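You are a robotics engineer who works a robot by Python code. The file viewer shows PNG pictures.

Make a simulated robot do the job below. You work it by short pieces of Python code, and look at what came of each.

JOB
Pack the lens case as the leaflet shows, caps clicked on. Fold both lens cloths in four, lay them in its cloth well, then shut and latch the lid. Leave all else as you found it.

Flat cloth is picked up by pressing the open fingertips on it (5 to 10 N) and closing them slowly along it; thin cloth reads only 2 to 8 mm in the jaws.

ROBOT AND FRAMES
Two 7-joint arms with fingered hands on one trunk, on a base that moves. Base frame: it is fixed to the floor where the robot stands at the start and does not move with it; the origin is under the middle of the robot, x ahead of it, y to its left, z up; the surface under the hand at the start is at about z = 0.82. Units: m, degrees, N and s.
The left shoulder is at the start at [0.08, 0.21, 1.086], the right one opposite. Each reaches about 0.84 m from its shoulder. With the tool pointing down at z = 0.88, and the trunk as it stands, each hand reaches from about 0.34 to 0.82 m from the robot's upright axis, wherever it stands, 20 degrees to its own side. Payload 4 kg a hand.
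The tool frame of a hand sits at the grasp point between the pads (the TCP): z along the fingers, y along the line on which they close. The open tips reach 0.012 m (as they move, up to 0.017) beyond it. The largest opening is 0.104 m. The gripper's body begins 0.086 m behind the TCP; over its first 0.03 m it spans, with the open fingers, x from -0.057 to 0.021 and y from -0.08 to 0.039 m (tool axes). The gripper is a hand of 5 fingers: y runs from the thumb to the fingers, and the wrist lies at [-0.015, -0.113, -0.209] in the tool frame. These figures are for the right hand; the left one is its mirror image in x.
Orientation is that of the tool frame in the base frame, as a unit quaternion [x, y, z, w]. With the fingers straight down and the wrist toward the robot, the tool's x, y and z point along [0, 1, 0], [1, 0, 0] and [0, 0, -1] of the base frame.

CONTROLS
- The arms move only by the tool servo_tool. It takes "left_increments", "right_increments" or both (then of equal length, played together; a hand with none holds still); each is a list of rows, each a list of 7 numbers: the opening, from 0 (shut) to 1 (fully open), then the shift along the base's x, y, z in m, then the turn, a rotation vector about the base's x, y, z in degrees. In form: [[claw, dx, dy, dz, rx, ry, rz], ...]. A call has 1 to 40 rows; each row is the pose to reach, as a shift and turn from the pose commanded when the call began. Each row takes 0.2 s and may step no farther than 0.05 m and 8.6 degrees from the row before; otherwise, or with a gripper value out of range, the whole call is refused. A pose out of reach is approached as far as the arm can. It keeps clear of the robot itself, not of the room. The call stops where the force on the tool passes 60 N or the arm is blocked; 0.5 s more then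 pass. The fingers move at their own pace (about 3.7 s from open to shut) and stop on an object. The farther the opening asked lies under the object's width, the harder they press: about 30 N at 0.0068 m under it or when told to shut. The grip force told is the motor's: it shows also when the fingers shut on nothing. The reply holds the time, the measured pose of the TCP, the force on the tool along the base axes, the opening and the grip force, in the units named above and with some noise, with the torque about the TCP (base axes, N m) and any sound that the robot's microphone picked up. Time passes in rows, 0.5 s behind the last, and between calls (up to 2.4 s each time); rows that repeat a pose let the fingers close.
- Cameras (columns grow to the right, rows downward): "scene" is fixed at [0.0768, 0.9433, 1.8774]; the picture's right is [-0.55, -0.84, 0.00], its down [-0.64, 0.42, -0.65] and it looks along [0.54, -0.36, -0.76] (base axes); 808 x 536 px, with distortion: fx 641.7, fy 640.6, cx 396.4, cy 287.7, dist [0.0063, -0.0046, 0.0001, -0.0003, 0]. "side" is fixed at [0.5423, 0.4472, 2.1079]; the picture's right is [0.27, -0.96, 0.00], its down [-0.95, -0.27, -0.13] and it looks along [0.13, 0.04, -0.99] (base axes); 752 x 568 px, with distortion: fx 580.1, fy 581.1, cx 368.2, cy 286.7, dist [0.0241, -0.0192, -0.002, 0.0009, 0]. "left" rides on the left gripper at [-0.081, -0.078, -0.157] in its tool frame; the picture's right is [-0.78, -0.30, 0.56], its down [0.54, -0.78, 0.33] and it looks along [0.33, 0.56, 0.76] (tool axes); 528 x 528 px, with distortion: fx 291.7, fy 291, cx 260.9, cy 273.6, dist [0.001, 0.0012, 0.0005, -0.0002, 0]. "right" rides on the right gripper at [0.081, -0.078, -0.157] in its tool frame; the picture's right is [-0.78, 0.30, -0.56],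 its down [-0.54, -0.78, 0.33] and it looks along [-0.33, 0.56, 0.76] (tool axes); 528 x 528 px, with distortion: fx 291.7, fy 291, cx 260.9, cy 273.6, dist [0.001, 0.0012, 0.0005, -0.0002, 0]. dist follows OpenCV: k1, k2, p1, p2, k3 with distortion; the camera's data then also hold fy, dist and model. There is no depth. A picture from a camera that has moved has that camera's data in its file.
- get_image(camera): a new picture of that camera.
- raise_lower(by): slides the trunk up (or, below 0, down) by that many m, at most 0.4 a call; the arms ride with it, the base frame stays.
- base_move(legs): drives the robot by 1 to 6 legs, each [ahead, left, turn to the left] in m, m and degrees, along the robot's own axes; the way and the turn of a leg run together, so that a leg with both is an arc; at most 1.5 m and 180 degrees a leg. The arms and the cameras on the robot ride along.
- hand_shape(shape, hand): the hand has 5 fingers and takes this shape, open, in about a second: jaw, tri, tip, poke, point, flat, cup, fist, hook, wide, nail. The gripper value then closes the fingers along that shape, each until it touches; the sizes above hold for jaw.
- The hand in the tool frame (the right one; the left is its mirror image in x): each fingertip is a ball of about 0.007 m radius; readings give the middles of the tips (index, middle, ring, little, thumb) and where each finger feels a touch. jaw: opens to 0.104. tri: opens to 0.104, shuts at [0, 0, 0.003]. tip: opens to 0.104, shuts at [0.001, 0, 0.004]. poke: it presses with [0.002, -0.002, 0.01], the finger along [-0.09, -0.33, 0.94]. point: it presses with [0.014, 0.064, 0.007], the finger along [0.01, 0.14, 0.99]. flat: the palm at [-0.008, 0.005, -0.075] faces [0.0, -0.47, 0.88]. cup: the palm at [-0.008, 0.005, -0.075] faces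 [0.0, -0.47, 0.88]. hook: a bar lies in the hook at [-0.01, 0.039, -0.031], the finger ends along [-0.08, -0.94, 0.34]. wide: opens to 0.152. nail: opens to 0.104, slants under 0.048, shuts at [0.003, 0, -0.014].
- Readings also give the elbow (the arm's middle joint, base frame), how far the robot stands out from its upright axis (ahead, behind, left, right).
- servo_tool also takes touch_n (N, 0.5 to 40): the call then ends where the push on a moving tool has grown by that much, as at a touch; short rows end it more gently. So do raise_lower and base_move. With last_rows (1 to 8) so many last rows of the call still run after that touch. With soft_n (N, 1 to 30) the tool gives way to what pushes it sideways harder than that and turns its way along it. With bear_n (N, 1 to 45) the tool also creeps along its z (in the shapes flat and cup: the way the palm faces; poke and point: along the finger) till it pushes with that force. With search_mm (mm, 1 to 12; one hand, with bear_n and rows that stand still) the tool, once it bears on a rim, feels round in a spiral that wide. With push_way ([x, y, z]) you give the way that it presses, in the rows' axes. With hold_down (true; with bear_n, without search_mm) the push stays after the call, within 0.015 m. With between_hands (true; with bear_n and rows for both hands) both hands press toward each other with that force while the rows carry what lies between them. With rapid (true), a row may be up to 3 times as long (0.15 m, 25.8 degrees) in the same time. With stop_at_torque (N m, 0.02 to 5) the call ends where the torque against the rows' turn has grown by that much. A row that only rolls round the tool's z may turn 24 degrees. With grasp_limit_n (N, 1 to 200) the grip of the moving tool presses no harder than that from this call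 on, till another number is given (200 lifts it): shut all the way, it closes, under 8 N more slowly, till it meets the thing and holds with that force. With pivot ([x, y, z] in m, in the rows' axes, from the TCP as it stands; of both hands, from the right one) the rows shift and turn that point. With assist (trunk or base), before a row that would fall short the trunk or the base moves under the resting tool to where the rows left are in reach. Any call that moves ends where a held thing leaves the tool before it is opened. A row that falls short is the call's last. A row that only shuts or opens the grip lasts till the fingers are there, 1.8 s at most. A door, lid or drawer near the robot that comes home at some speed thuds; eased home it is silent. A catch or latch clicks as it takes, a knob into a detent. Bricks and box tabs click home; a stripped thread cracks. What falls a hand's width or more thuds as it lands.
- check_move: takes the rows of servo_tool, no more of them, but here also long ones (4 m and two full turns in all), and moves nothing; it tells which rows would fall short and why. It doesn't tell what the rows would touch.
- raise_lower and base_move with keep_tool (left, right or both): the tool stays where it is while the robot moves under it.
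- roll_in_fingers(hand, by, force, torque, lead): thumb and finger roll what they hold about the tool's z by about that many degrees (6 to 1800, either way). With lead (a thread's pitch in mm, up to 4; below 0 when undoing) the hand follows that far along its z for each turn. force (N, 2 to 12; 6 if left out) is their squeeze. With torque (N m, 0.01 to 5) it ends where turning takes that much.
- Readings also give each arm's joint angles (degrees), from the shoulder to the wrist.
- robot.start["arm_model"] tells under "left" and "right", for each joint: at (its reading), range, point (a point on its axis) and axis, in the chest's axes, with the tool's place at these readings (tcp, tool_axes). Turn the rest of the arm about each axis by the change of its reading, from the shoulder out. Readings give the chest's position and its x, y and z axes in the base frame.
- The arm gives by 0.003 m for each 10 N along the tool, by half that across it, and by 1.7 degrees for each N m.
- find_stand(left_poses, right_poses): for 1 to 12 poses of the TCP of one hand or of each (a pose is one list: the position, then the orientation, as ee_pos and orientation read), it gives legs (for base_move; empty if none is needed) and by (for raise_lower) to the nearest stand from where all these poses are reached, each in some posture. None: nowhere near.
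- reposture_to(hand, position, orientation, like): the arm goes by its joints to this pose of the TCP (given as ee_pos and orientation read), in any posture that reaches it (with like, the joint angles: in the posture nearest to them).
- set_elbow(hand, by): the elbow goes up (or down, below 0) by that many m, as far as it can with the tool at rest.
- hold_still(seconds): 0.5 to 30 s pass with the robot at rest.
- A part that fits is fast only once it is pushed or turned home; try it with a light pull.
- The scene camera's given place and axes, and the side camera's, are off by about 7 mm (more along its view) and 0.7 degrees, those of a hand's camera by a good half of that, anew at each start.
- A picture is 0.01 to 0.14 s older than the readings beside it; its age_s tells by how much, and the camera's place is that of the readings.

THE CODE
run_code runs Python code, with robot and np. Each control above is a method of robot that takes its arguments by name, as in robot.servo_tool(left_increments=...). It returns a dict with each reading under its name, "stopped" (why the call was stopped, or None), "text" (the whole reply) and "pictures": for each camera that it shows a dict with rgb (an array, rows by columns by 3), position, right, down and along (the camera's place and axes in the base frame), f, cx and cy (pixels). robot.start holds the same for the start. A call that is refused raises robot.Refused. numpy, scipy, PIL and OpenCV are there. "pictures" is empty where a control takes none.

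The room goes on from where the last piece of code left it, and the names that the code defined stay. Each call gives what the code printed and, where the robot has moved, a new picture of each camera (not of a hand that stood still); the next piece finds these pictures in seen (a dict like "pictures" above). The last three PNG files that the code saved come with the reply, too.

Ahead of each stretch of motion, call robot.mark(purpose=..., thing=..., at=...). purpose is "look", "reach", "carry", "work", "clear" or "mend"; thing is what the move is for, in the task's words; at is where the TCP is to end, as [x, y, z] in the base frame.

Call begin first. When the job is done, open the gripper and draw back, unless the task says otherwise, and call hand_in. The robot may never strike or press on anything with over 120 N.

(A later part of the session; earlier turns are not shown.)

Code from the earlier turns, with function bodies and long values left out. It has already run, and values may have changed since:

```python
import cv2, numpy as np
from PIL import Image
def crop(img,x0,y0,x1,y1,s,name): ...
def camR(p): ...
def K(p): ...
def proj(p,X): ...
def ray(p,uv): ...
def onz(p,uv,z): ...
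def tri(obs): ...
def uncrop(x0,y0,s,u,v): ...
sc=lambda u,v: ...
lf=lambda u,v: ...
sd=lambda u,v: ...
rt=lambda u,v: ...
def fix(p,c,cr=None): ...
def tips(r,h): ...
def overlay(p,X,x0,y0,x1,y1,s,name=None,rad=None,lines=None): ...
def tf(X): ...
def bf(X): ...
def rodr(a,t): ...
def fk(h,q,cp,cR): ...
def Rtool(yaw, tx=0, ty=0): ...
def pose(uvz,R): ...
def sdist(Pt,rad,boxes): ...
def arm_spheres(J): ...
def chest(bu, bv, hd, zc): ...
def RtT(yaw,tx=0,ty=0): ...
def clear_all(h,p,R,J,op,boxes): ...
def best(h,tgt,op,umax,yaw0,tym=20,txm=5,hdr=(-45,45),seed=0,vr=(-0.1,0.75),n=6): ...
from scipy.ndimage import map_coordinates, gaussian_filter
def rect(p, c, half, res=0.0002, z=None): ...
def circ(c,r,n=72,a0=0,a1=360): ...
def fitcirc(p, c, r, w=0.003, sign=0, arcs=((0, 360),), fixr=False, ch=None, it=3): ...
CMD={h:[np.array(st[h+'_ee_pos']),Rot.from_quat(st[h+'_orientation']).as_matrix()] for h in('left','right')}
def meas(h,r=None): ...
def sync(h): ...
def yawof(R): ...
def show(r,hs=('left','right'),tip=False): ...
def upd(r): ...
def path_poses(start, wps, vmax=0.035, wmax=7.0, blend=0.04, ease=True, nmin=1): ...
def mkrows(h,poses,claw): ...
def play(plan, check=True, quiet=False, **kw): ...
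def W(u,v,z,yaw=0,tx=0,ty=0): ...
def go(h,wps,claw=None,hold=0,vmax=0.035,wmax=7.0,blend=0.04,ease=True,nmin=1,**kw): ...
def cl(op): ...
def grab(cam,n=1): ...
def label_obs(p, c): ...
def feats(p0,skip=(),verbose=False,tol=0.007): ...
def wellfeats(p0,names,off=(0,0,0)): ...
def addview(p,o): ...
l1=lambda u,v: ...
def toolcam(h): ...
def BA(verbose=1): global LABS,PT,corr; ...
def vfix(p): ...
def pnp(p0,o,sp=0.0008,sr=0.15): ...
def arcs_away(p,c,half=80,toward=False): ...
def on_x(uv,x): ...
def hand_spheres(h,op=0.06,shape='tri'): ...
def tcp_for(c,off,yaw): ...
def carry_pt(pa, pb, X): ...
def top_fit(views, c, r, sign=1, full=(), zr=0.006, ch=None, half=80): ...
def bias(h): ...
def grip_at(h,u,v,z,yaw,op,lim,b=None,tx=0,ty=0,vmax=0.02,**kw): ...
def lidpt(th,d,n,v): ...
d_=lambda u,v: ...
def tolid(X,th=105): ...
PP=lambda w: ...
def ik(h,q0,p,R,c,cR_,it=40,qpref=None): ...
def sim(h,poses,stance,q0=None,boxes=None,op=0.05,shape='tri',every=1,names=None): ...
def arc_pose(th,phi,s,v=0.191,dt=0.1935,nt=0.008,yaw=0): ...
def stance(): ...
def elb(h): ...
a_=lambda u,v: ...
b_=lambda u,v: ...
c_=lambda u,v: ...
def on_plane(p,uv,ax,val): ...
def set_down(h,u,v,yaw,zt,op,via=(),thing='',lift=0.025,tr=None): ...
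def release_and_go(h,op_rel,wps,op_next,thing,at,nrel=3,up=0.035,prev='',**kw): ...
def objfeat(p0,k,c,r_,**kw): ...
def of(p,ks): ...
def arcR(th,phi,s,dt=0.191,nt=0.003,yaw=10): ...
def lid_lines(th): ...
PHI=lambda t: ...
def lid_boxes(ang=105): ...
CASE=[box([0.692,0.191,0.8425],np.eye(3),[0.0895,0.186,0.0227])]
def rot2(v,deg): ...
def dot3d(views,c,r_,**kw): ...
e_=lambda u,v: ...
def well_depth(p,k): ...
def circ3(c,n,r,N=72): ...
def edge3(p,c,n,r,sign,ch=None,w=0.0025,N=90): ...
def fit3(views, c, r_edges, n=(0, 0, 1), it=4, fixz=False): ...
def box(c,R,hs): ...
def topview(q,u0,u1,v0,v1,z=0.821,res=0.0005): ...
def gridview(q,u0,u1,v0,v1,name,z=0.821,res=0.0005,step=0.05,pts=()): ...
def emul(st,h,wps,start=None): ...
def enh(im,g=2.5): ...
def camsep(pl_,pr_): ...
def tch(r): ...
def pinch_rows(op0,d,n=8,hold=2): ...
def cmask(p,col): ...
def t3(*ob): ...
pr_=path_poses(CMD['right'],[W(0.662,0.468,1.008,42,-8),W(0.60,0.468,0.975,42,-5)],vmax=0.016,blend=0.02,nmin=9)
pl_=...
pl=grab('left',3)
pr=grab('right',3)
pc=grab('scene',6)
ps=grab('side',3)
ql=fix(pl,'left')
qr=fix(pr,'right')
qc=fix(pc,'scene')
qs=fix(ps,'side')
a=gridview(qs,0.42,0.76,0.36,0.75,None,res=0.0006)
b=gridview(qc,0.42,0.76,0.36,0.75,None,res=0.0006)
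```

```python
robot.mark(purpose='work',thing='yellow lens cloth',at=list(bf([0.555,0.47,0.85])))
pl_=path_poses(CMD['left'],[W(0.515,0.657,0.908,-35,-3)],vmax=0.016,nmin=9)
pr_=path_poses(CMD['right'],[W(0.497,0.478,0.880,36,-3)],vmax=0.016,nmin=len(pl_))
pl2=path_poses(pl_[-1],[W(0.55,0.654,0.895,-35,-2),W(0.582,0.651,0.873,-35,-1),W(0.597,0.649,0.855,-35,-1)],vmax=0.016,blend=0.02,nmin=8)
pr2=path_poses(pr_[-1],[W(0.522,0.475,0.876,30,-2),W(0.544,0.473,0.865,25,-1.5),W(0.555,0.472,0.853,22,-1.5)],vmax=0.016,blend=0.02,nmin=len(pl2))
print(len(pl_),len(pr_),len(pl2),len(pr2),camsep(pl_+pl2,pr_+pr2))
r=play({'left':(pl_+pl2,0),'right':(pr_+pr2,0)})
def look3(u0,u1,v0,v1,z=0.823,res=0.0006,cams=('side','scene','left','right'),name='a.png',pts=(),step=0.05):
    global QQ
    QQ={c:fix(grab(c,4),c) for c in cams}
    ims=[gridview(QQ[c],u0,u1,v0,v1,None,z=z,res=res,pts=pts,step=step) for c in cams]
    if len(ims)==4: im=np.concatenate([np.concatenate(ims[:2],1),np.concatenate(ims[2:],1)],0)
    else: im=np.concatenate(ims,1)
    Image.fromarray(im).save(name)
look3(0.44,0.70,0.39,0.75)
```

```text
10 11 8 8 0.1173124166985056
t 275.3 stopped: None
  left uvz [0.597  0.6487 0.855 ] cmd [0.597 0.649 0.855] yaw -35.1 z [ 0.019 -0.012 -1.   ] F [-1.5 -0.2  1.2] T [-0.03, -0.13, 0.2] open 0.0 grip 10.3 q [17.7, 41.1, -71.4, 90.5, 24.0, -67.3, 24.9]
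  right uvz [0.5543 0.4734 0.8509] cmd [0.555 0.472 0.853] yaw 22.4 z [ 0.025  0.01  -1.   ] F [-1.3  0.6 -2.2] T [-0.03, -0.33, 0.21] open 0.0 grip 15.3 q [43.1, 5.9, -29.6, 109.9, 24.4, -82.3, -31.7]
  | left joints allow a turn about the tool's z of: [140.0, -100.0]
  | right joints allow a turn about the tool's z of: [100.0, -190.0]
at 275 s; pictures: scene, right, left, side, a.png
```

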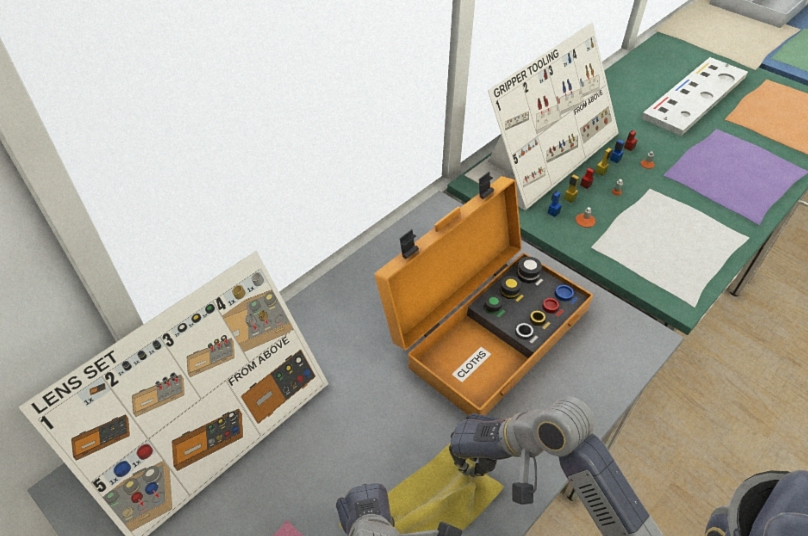

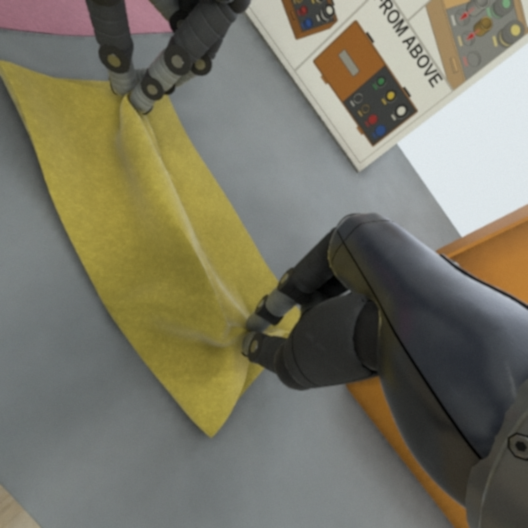

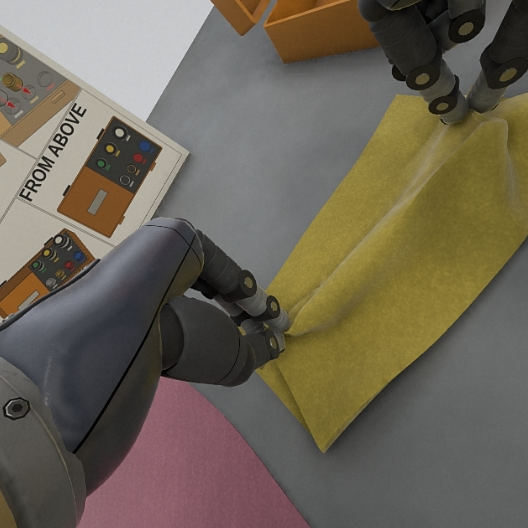

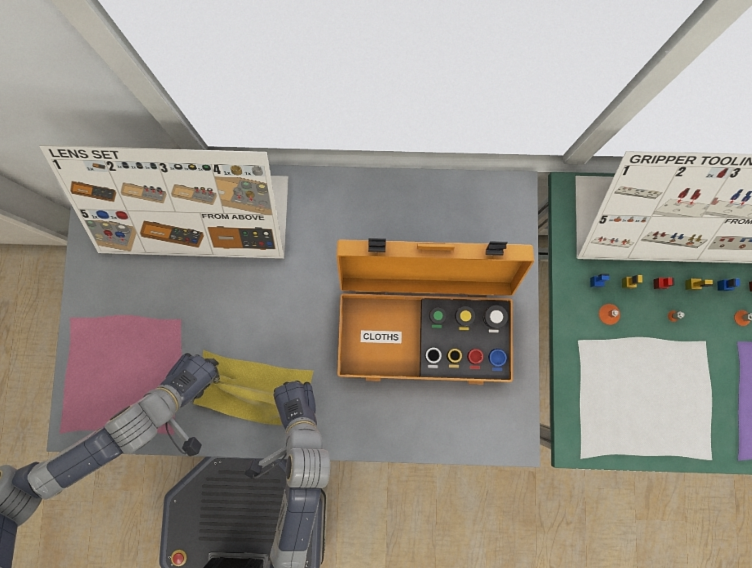

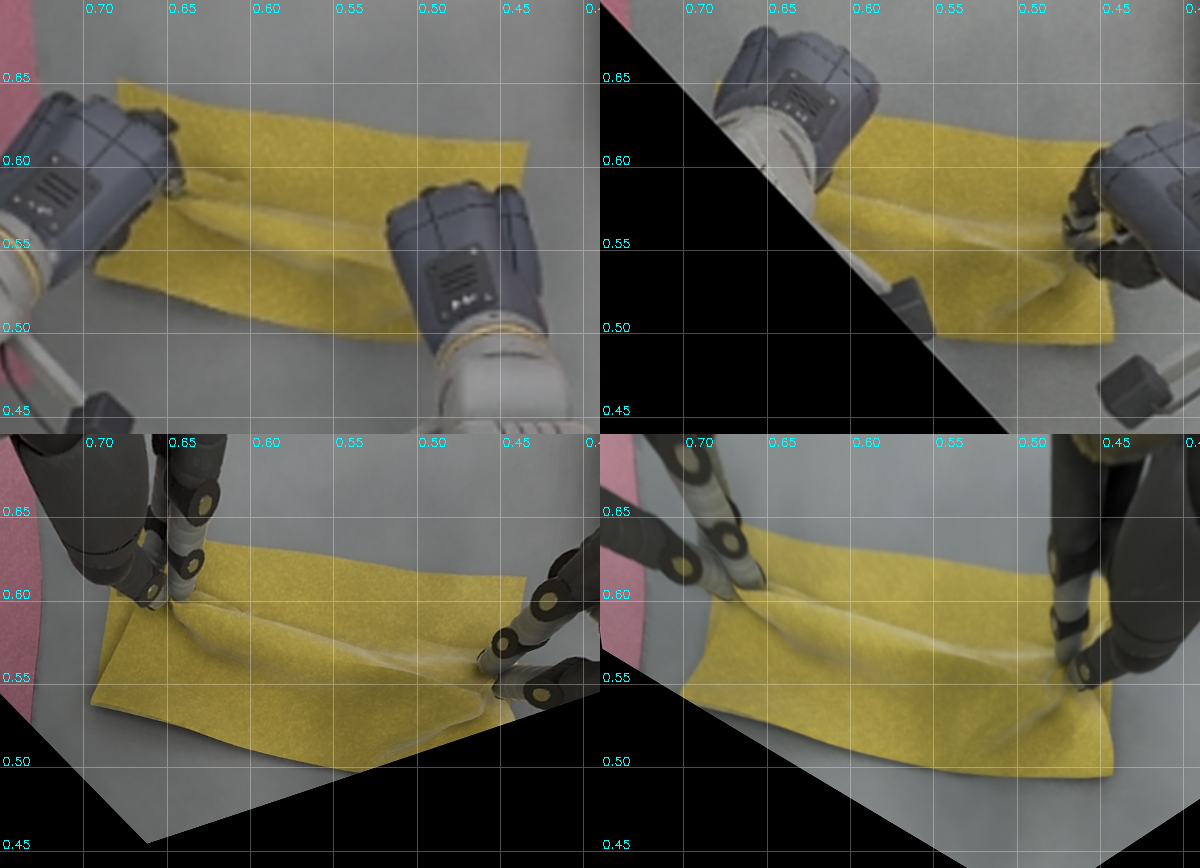

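```python
def enh2(p,x0,y0,x1,y1,s,name,g=2.2,sig=12):
    im=p['f32'][y0:y1,x0:x1];m=gaussian_filter(p['f32'],(sig,sig,0))[y0:y1,x0:x1]
    out=np.clip(m+(gaussian_filter(im,(0.6,0.6,0))-m)*g,0,255).astype(np.uint8)
    Image.fromarray(cv2.resize(out,None,fx=s,fy=s,interpolation=cv2.INTER_CUBIC)).save(name)
enh2(QQ['left'],230,70,528,400,3.2,'a.png');enh2(QQ['right'],80,60,330,380,3.2,'b.png');enh2(fix(grab('scene',10),'scene'),370,425,520,536,7,'c.png')
```

```text
at 275 s; pictures: a.png, b.png, c.png
```

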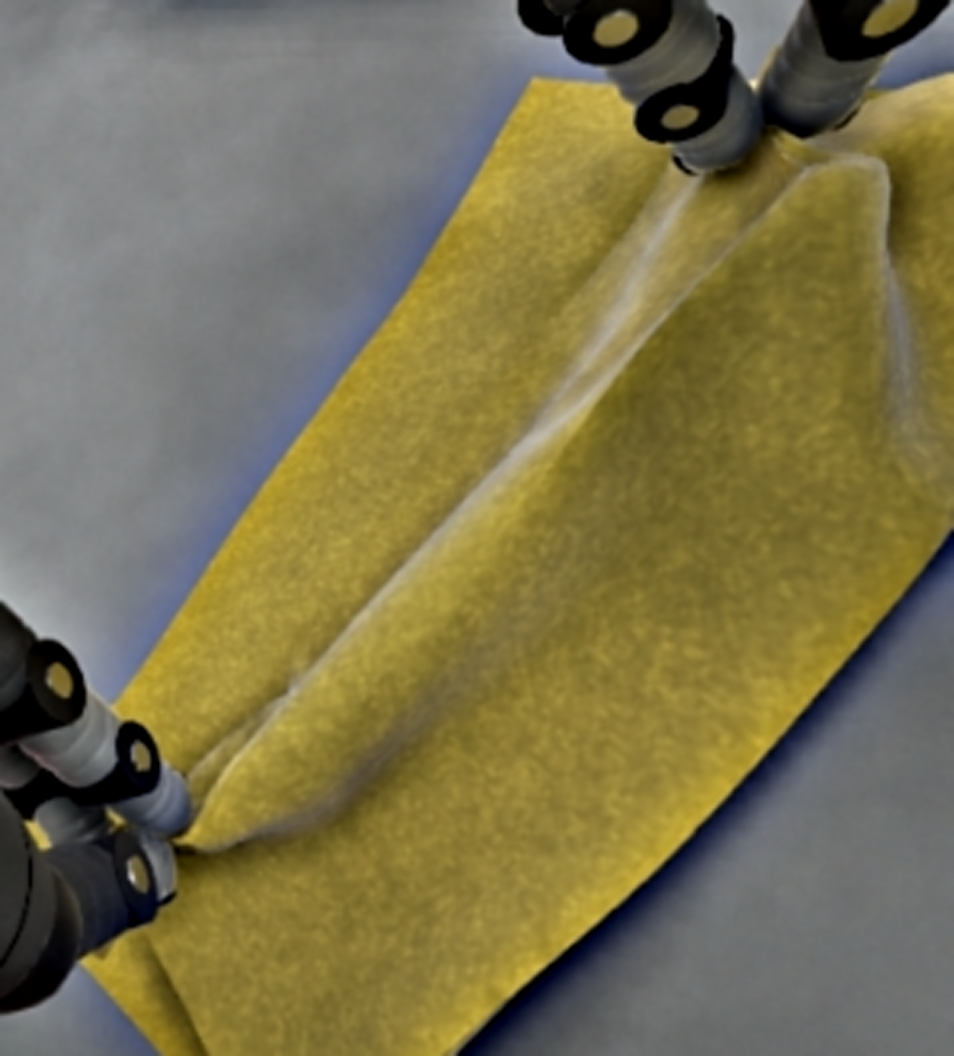

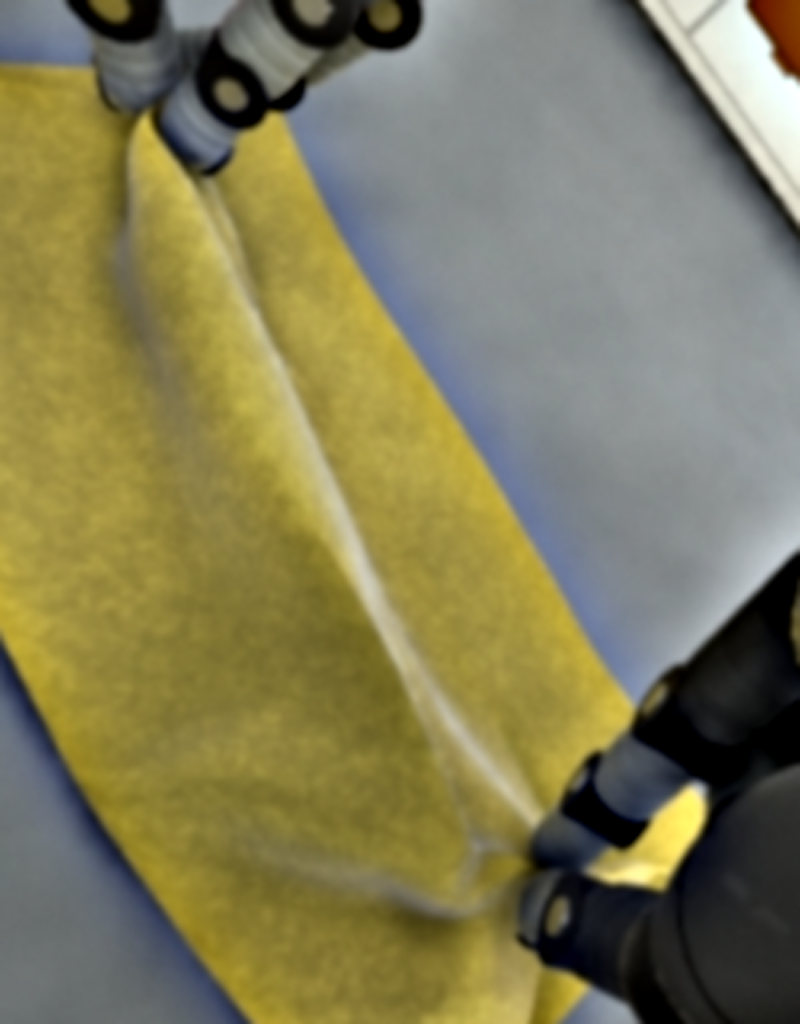

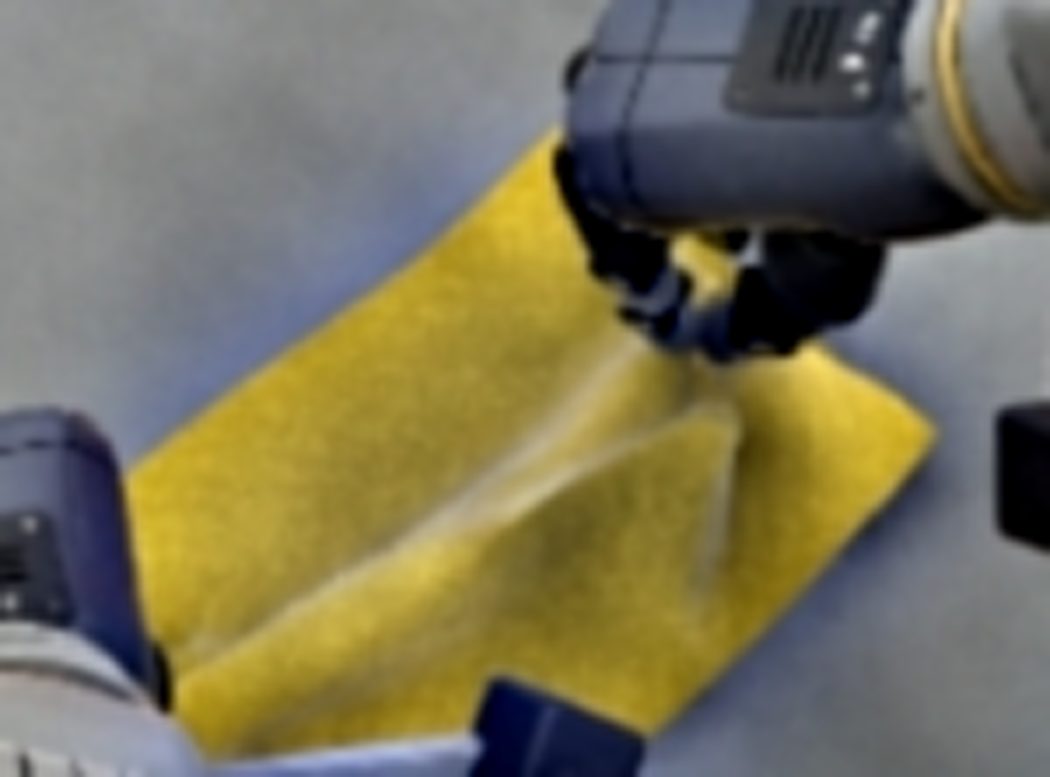

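```python
robot.mark(purpose='work',thing='yellow lens cloth',at=list(bf([0.555,0.467,0.856])))
pl_=path_poses(CMD['left'],[W(0.596,0.661,0.859,-35,-1)],vmax=0.004,nmin=5)
pr_=path_poses(CMD['right'],[W(0.556,0.467,0.857,22,-1.5)],vmax=0.004,nmin=len(pl_))
r=play({'left':(pl_,0),'right':(pr_,0)})
look3(0.44,0.70,0.39,0.75)
enh2(QQ['left'],230,70,528,400,3.2,'b.png')
```

```text
t 276.8 stopped: None
  left uvz [0.5949 0.6587 0.8591] cmd [0.596 0.661 0.859] yaw -35.1 z [ 0.017 -0.017 -1.   ] F [-1.7 -4.3 -0.4] T [-0.04, -0.28, 0.01] open 0.0 grip 9.8 q [20.2, 40.5, -71.7, 92.4, 24.7, -68.0, 23.5]
  right uvz [0.5548 0.4702 0.8546] cmd [0.556 0.467 0.857] yaw 22.5 z [ 0.027  0.013 -1.   ] F [-0.4  6.  -3.3] T [0.17, -0.26, -0.05] open 0.0 grip 15.0 q [43.4, 6.6, -29.2, 110.0, 25.2, -83.1, -31.8]
  | left joints allow a turn about the tool's z of: [160.0, -90.0]
  | right joints allow a turn about the tool's z of: [100.0, -190.0]
at 277 s; pictures: scene, right, left, side, a.png, b.png
```

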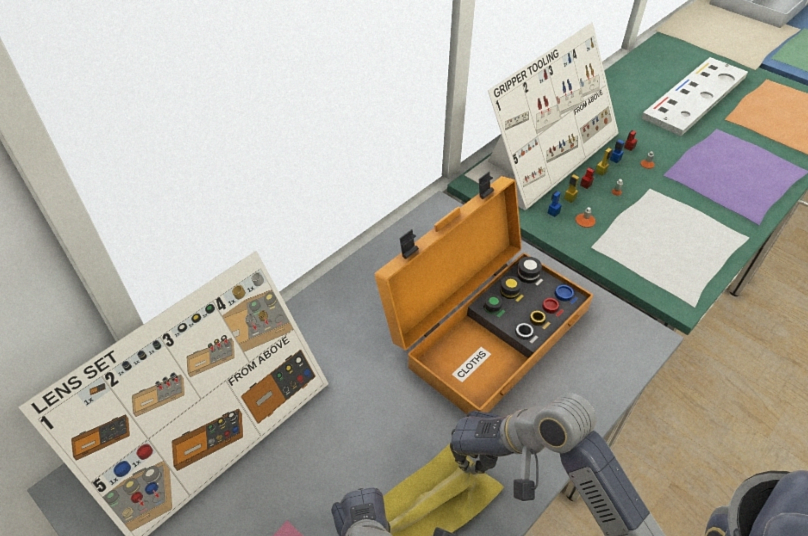

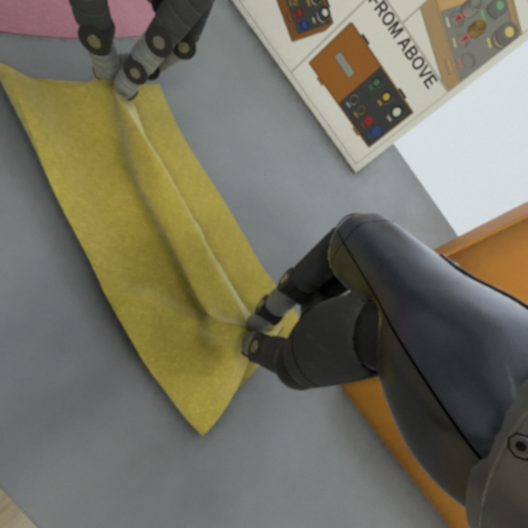

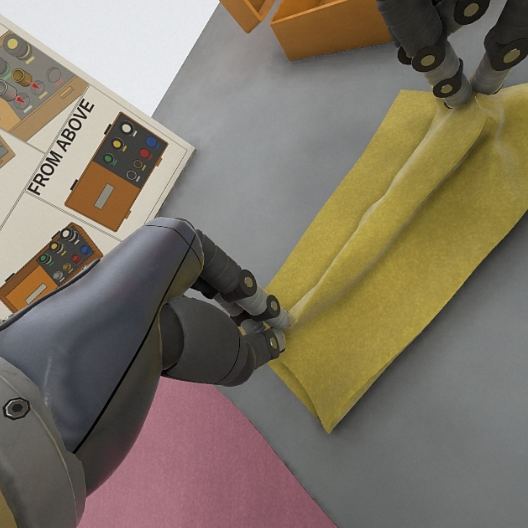

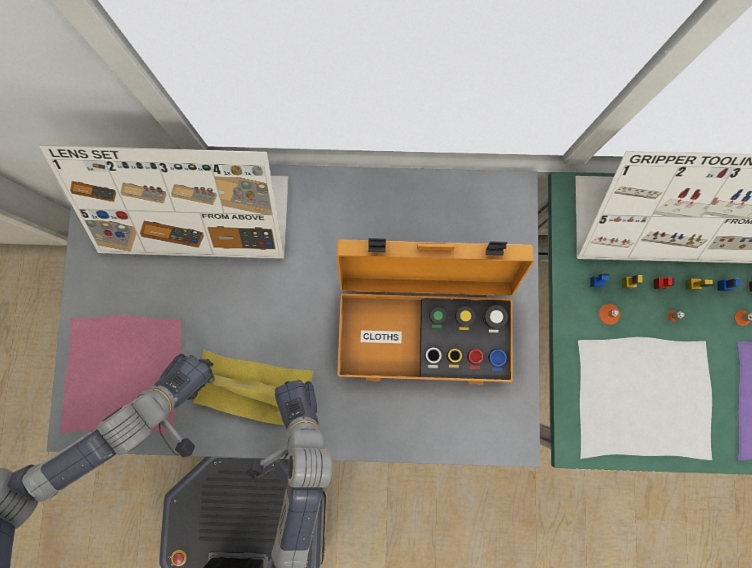

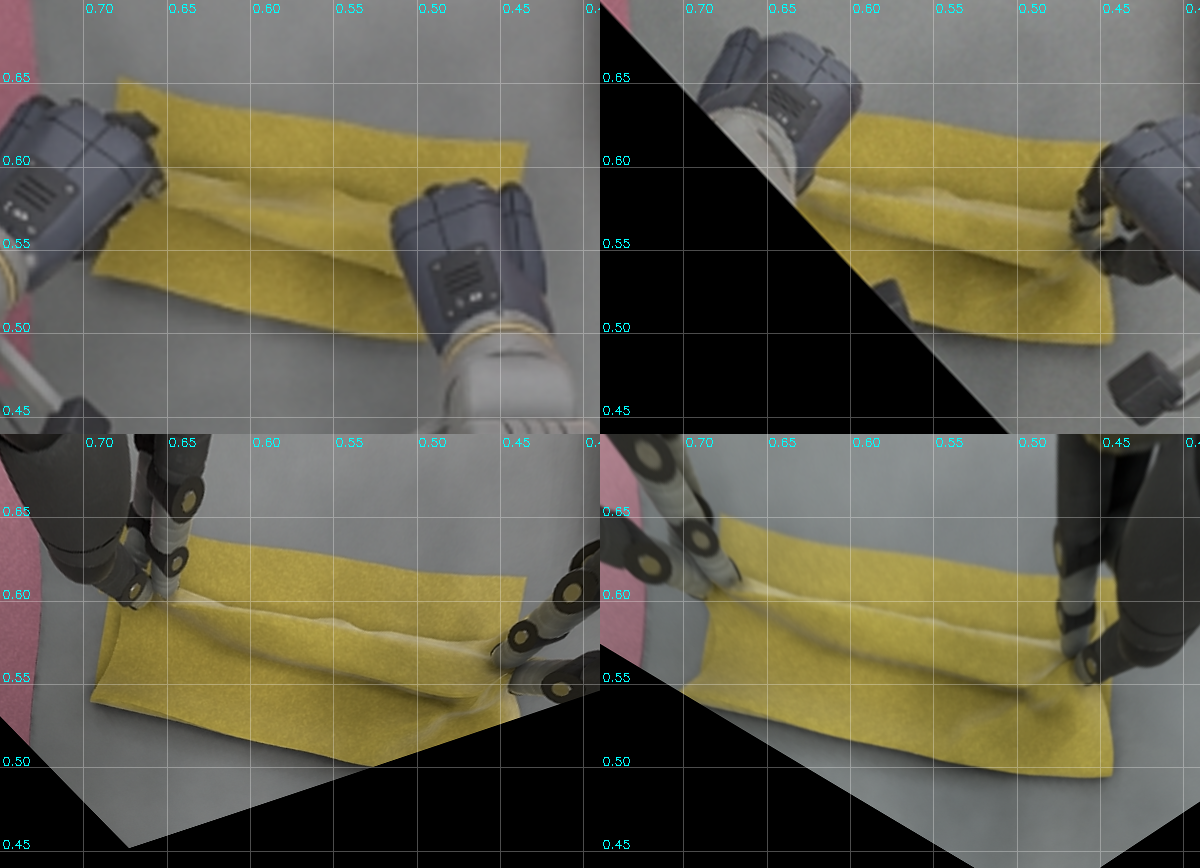

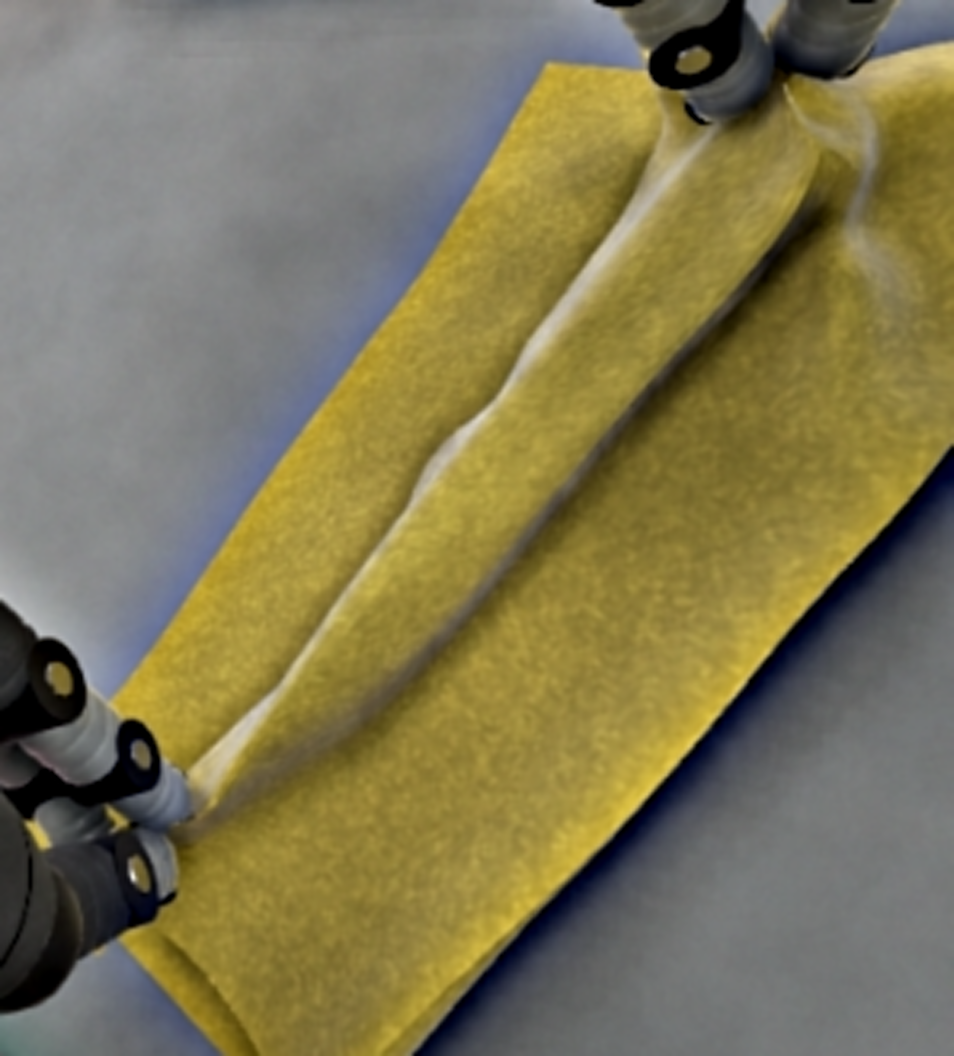

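```python
robot.mark(purpose='work',thing='yellow lens cloth',at=list(bf([0.582,0.463,0.836])))
pl_=path_poses(CMD['left'],[W(0.603,0.659,0.8385,-35,-1)],vmax=0.006,nmin=5)
pr_=path_poses(CMD['right'],[W(0.562,0.4695,0.8400,22,-1.5)],vmax=0.006,nmin=len(pl_))
r=play({'left':(pl_,0),'right':(pr_,0)},quiet=True);show(r)
n=9
fL=[W(0.603,0.659,0.837,-35,-1)]*2+[W(0.603+0.015*i/n,0.659+0.005*i/n,0.837,-35,-1) for i in range(1,n+1)]
fR=[W(0.562,0.4695,0.8385,22,-1.5)]*2+[W(0.562+0.021*i/n,0.4695-0.007*i/n,0.8385,22,-1.5) for i in range(1,n+1)]
r=play({'left':(fL,[0,0]+[cl(0.003+0.037*i/n) for i in range(1,n+1)]),'right':(fR,[0,0]+[cl(0.003+0.041*i/n) for i in range(1,n+1)])},bear_n=3)
for h in('left','right'): print(h,np.round(tf(tips(r,h))[[0,1,4]],4).tolist())
look3(0.44,0.70,0.39,0.75)
enh2(QQ['left'],230,70,528,460,2.6,'b.png')
```

```text
t 279.0 stopped: None
  left uvz [0.6026 0.6577 0.839 ] cmd [0.603  0.659  0.8385] yaw -35.2 z [ 0.018 -0.015 -1.   ] F [-2.5 -2.6  0.9] T [0.03, -0.14, -0.05] open 0.0 grip 9.9 q [20.0, 40.1, -73.0, 88.8, 24.3, -64.1, 23.2]
  right uvz [0.561  0.4719 0.8384] cmd [0.562  0.4695 0.84  ] yaw 22.5 z [ 0.028  0.011 -1.   ] F [-0.3  3.  -1.7] T [0.25, -0.18, 0.23] open 0.0 grip 15.1 q [42.9, 6.0, -29.4, 107.2, 24.7, -79.7, -32.8]
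  | left joints allow a turn about the tool's z of: [130.0, -160.0]
  | right joints allow a turn about the tool's z of: [100.0, -190.0]
t 281.6 stopped: None
  left uvz [0.6174 0.6638 0.8369] cmd [0.6174 0.6638 0.8369] yaw -35.2 z [ 0.019 -0.012 -1.   ] F [-1.6  0.8  0.5] T [0.06, -0.28, 0.02] open 0.0391 grip 0.1 q [19.8, 41.3, -71.9, 86.1, 26.2, -62.7, 21.2]
  right uvz [0.5822 0.4641 0.8366] cmd [0.5822 0.4641 0.8366] yaw 22.4 z [ 0.028  0.011 -1.   ] F [-2.  -0.9 -3. ] T [0.22, -0.37, 0.12] open 0.0433 grip 0.1 q [41.7, 10.4, -29.3, 102.7, 26.0, -78.5, -31.6]
  | left joints allow a turn about the tool's z of: [120.0, -150.0]
  | right joints allow a turn about the tool's z of: [110.0, -180.0]
left [[0.6336, 0.6404, 0.8332], [0.6444, 0.6551, 0.8337], [0.5943, 0.6798, 0.8336]]
right [[0.6102, 0.4754, 0.8336], [0.5818, 0.4546, 0.8842], [0.5547, 0.4542, 0.8323]]
at 282 s; pictures: scene, right, left, side, a.png, b.png
```

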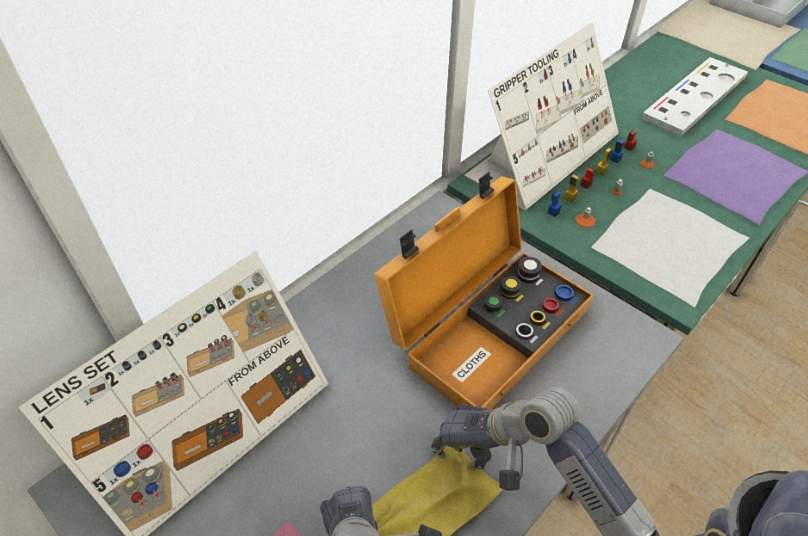

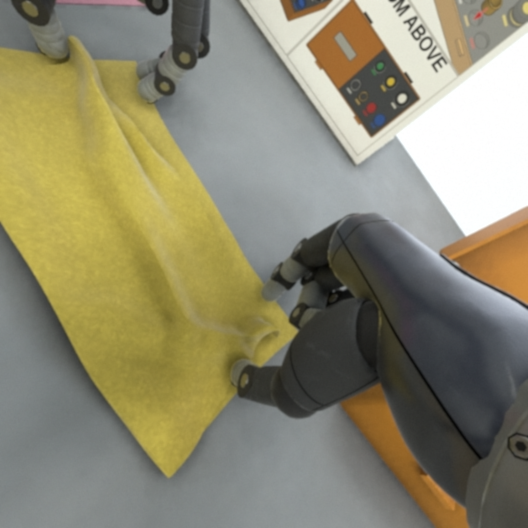

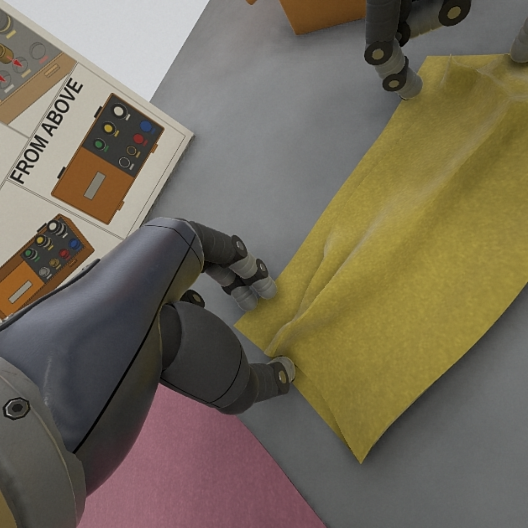

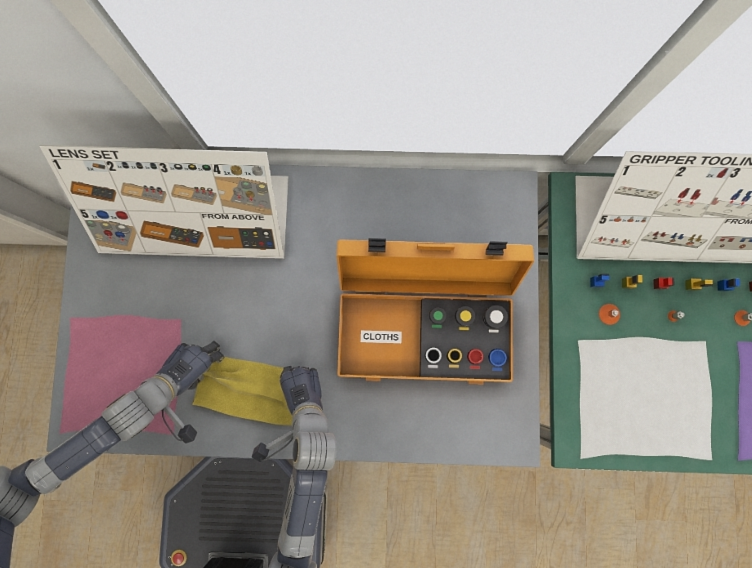

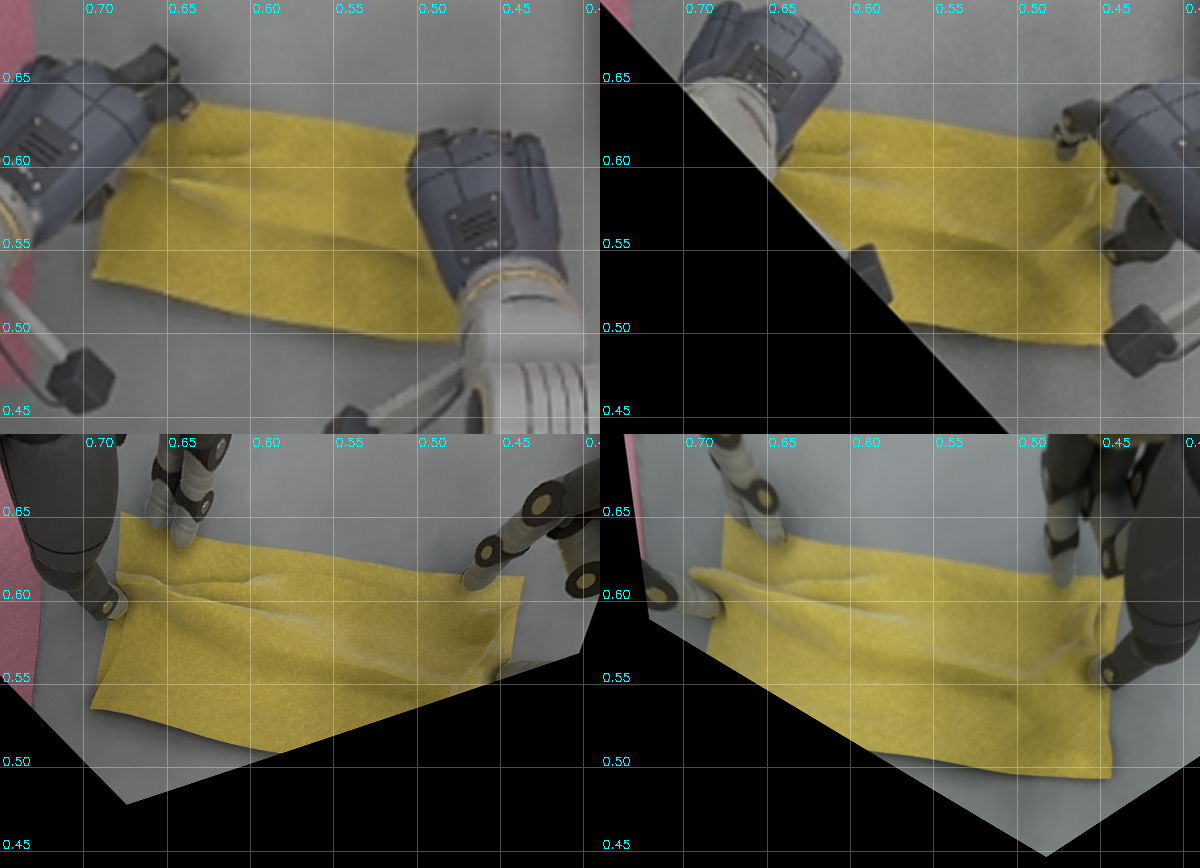

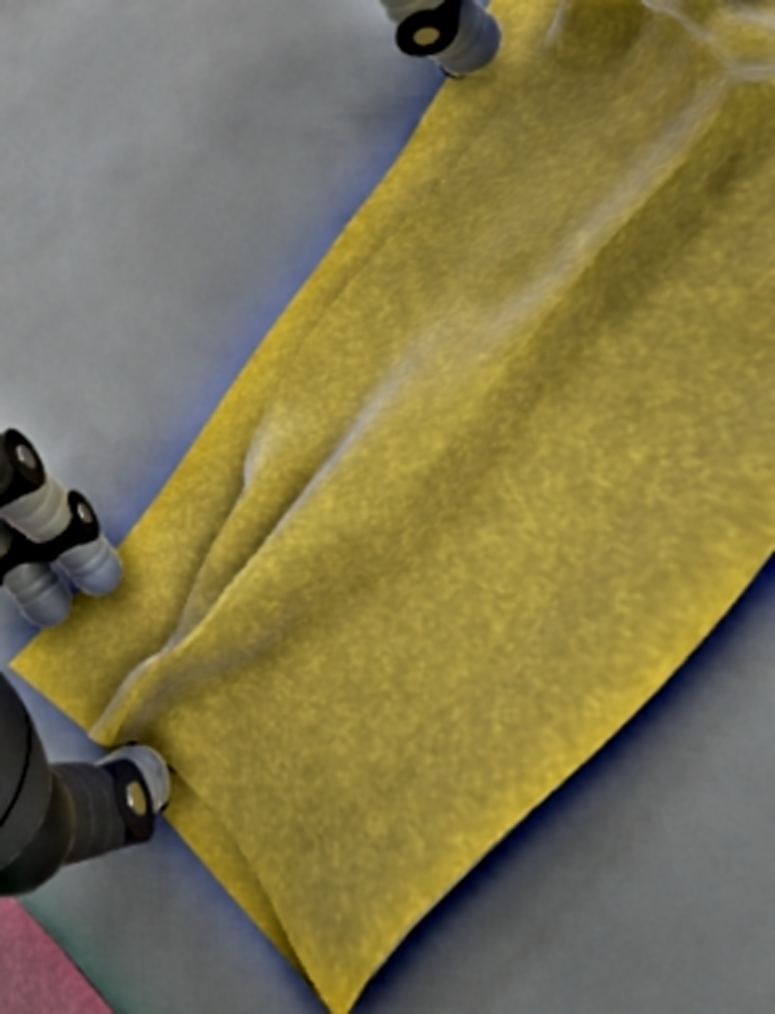

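```python
QQ={c:fix(grab(c,8),c) for c in ('left','right','scene','side')}
enh2(QQ['left'],220,220,370,420,5,'a.png',g=1.8);enh2(QQ['right'],20,20,200,200,5,'b.png',g=1.8);enh2(QQ['right'],170,260,320,410,5,'c.png',g=1.8)
```

```text
at 282 s; pictures: a.png, b.png, c.png
```

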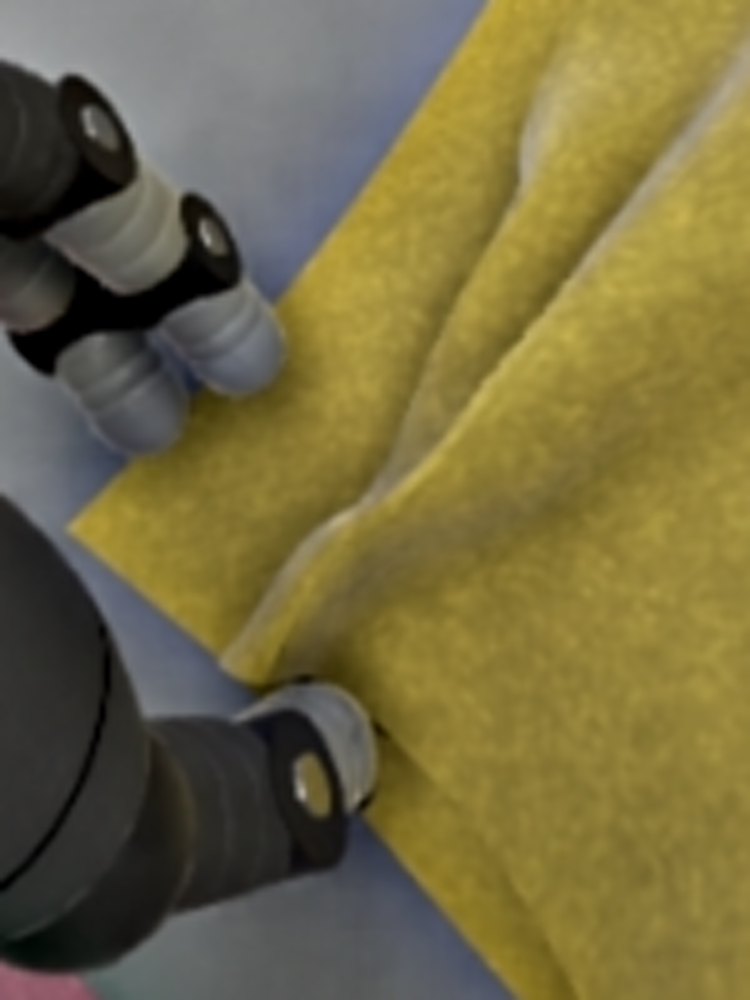

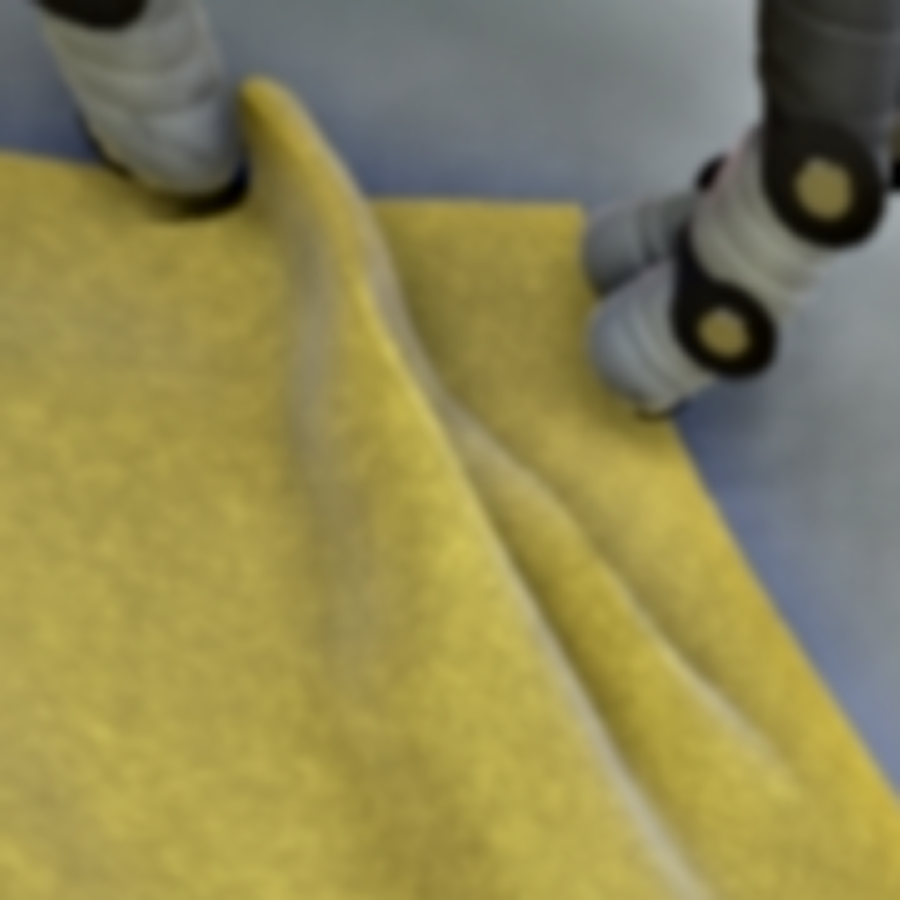

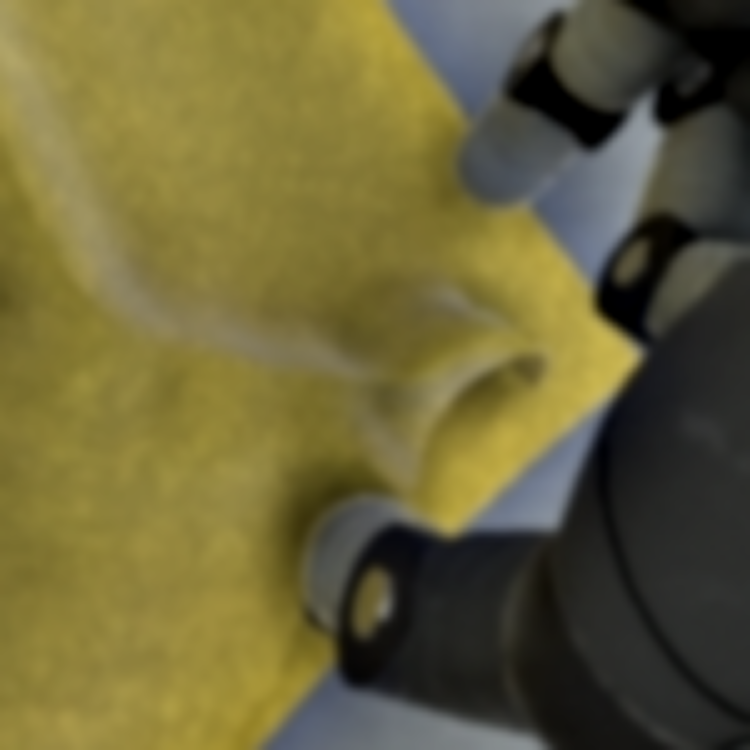

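```python
op2=0.055
robot.mark(purpose='reach',thing='yellow lens cloth',at=list(bf([0.557,0.491,0.846])))
pL=tf(CMD['left'][0]);pR=tf(CMD['right'][0])
pl_=path_poses(CMD['left'],[W(pL[0]-0.004,pL[1]+0.004,0.87,-35),W(0.60,0.78,0.93,-45)],vmax=0.022,blend=0.02)
pr_=path_poses(CMD['right'],[W(pR[0],pR[1],0.868,26),W(0.558,0.49,0.868,80,-1.5),W(0.557,0.491,0.846,85,-1.5)],vmax=0.025,blend=0.015)
print(len(pl_),len(pr_),camsep(pl_,pr_))
_=sim('right',pr_,stance(),boxes=CASE,op=op2,shape='tip',every=3)
r=play({'left':(pl_,cl(0.046)),'right':(pr_,[cl(0.044)]*2+[cl(op2)]*(len(pr_)-2))})
print(np.round(tf(tips(r,'right'))[[0,4]],4).tolist())
look3(0.44,0.70,0.39,0.75,pts=tf(tips(r,'right'))[[0,4]])
```

```text
9 12 0.14093786710822345
0 [0.582 0.464 0.846] q [ 42.  12. -30. 103.  27. -81. -31.] err 0.000 elbow [0.22 0.45 0.92] wrist [0.48 0.4  1.05] clr 0.046 at [-0.04   0.    -0.042]
3 [0.576 0.47  0.868] q [ 46.  20. -35. 101.  38. -89. -40.] err 0.000 elbow [0.24 0.42 0.92] wrist [0.5  0.39 1.08] clr 0.066 at [-0.04   0.    -0.042]
6 [0.568 0.479 0.868] q [ 54.  27. -46.  95.  53. -92. -53.] err 0.000 elbow [0.25 0.38 0.94] wrist [0.52 0.37 1.08] clr 0.079 at [ 0.    -0.043 -0.017]
9 [0.559 0.489 0.868] q [ 59.  40. -63.  88.  72. -90. -64.] err 0.000 elbow [0.27 0.32 0.98] wrist [0.55 0.37 1.07] clr 0.079 at [ 0.    -0.043 -0.017]
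11 [0.557 0.491 0.846] q [ 60.  45. -72.  83.  80. -86. -72.] err 0.000 elbow [0.28 0.29 1.  ] wrist [0.56 0.37 1.05] clr 0.075 at [ 0.    -0.043 -0.035]
t 284.4 stopped: None
  left uvz [0.6003 0.7804 0.93  ] cmd [0.6  0.78 0.93] yaw -44.9 z [-0.003  0.003 -1.   ] F [-1.5  0.4  1.3] T [0.1, -0.28, -0.02] open 0.0448 grip 0.2 q [41.1, 47.7, -67.5, 101.4, 49.9, -77.4, -2.3]
  right uvz [0.5566 0.4905 0.8451] cmd [0.557 0.491 0.846] yaw 85.1 z [-0.003  0.019 -1.   ] F [1.5 0.  0.5] T [0.13, 0.13, 0.42] open 0.0536 grip 0.0 q [40.0, 29.3, -33.1, 83.3, 55.9, -104.3, -79.1]
  | left joints allow a turn about the tool's z of: [170.0, -80.0]
  | right joints allow a turn about the tool's z of: [160.0, -130.0]
[[0.5592, 0.5252, 0.842], [0.5538, 0.4559, 0.8412]]
at 284 s; pictures: scene, right, left, side, a.png
```

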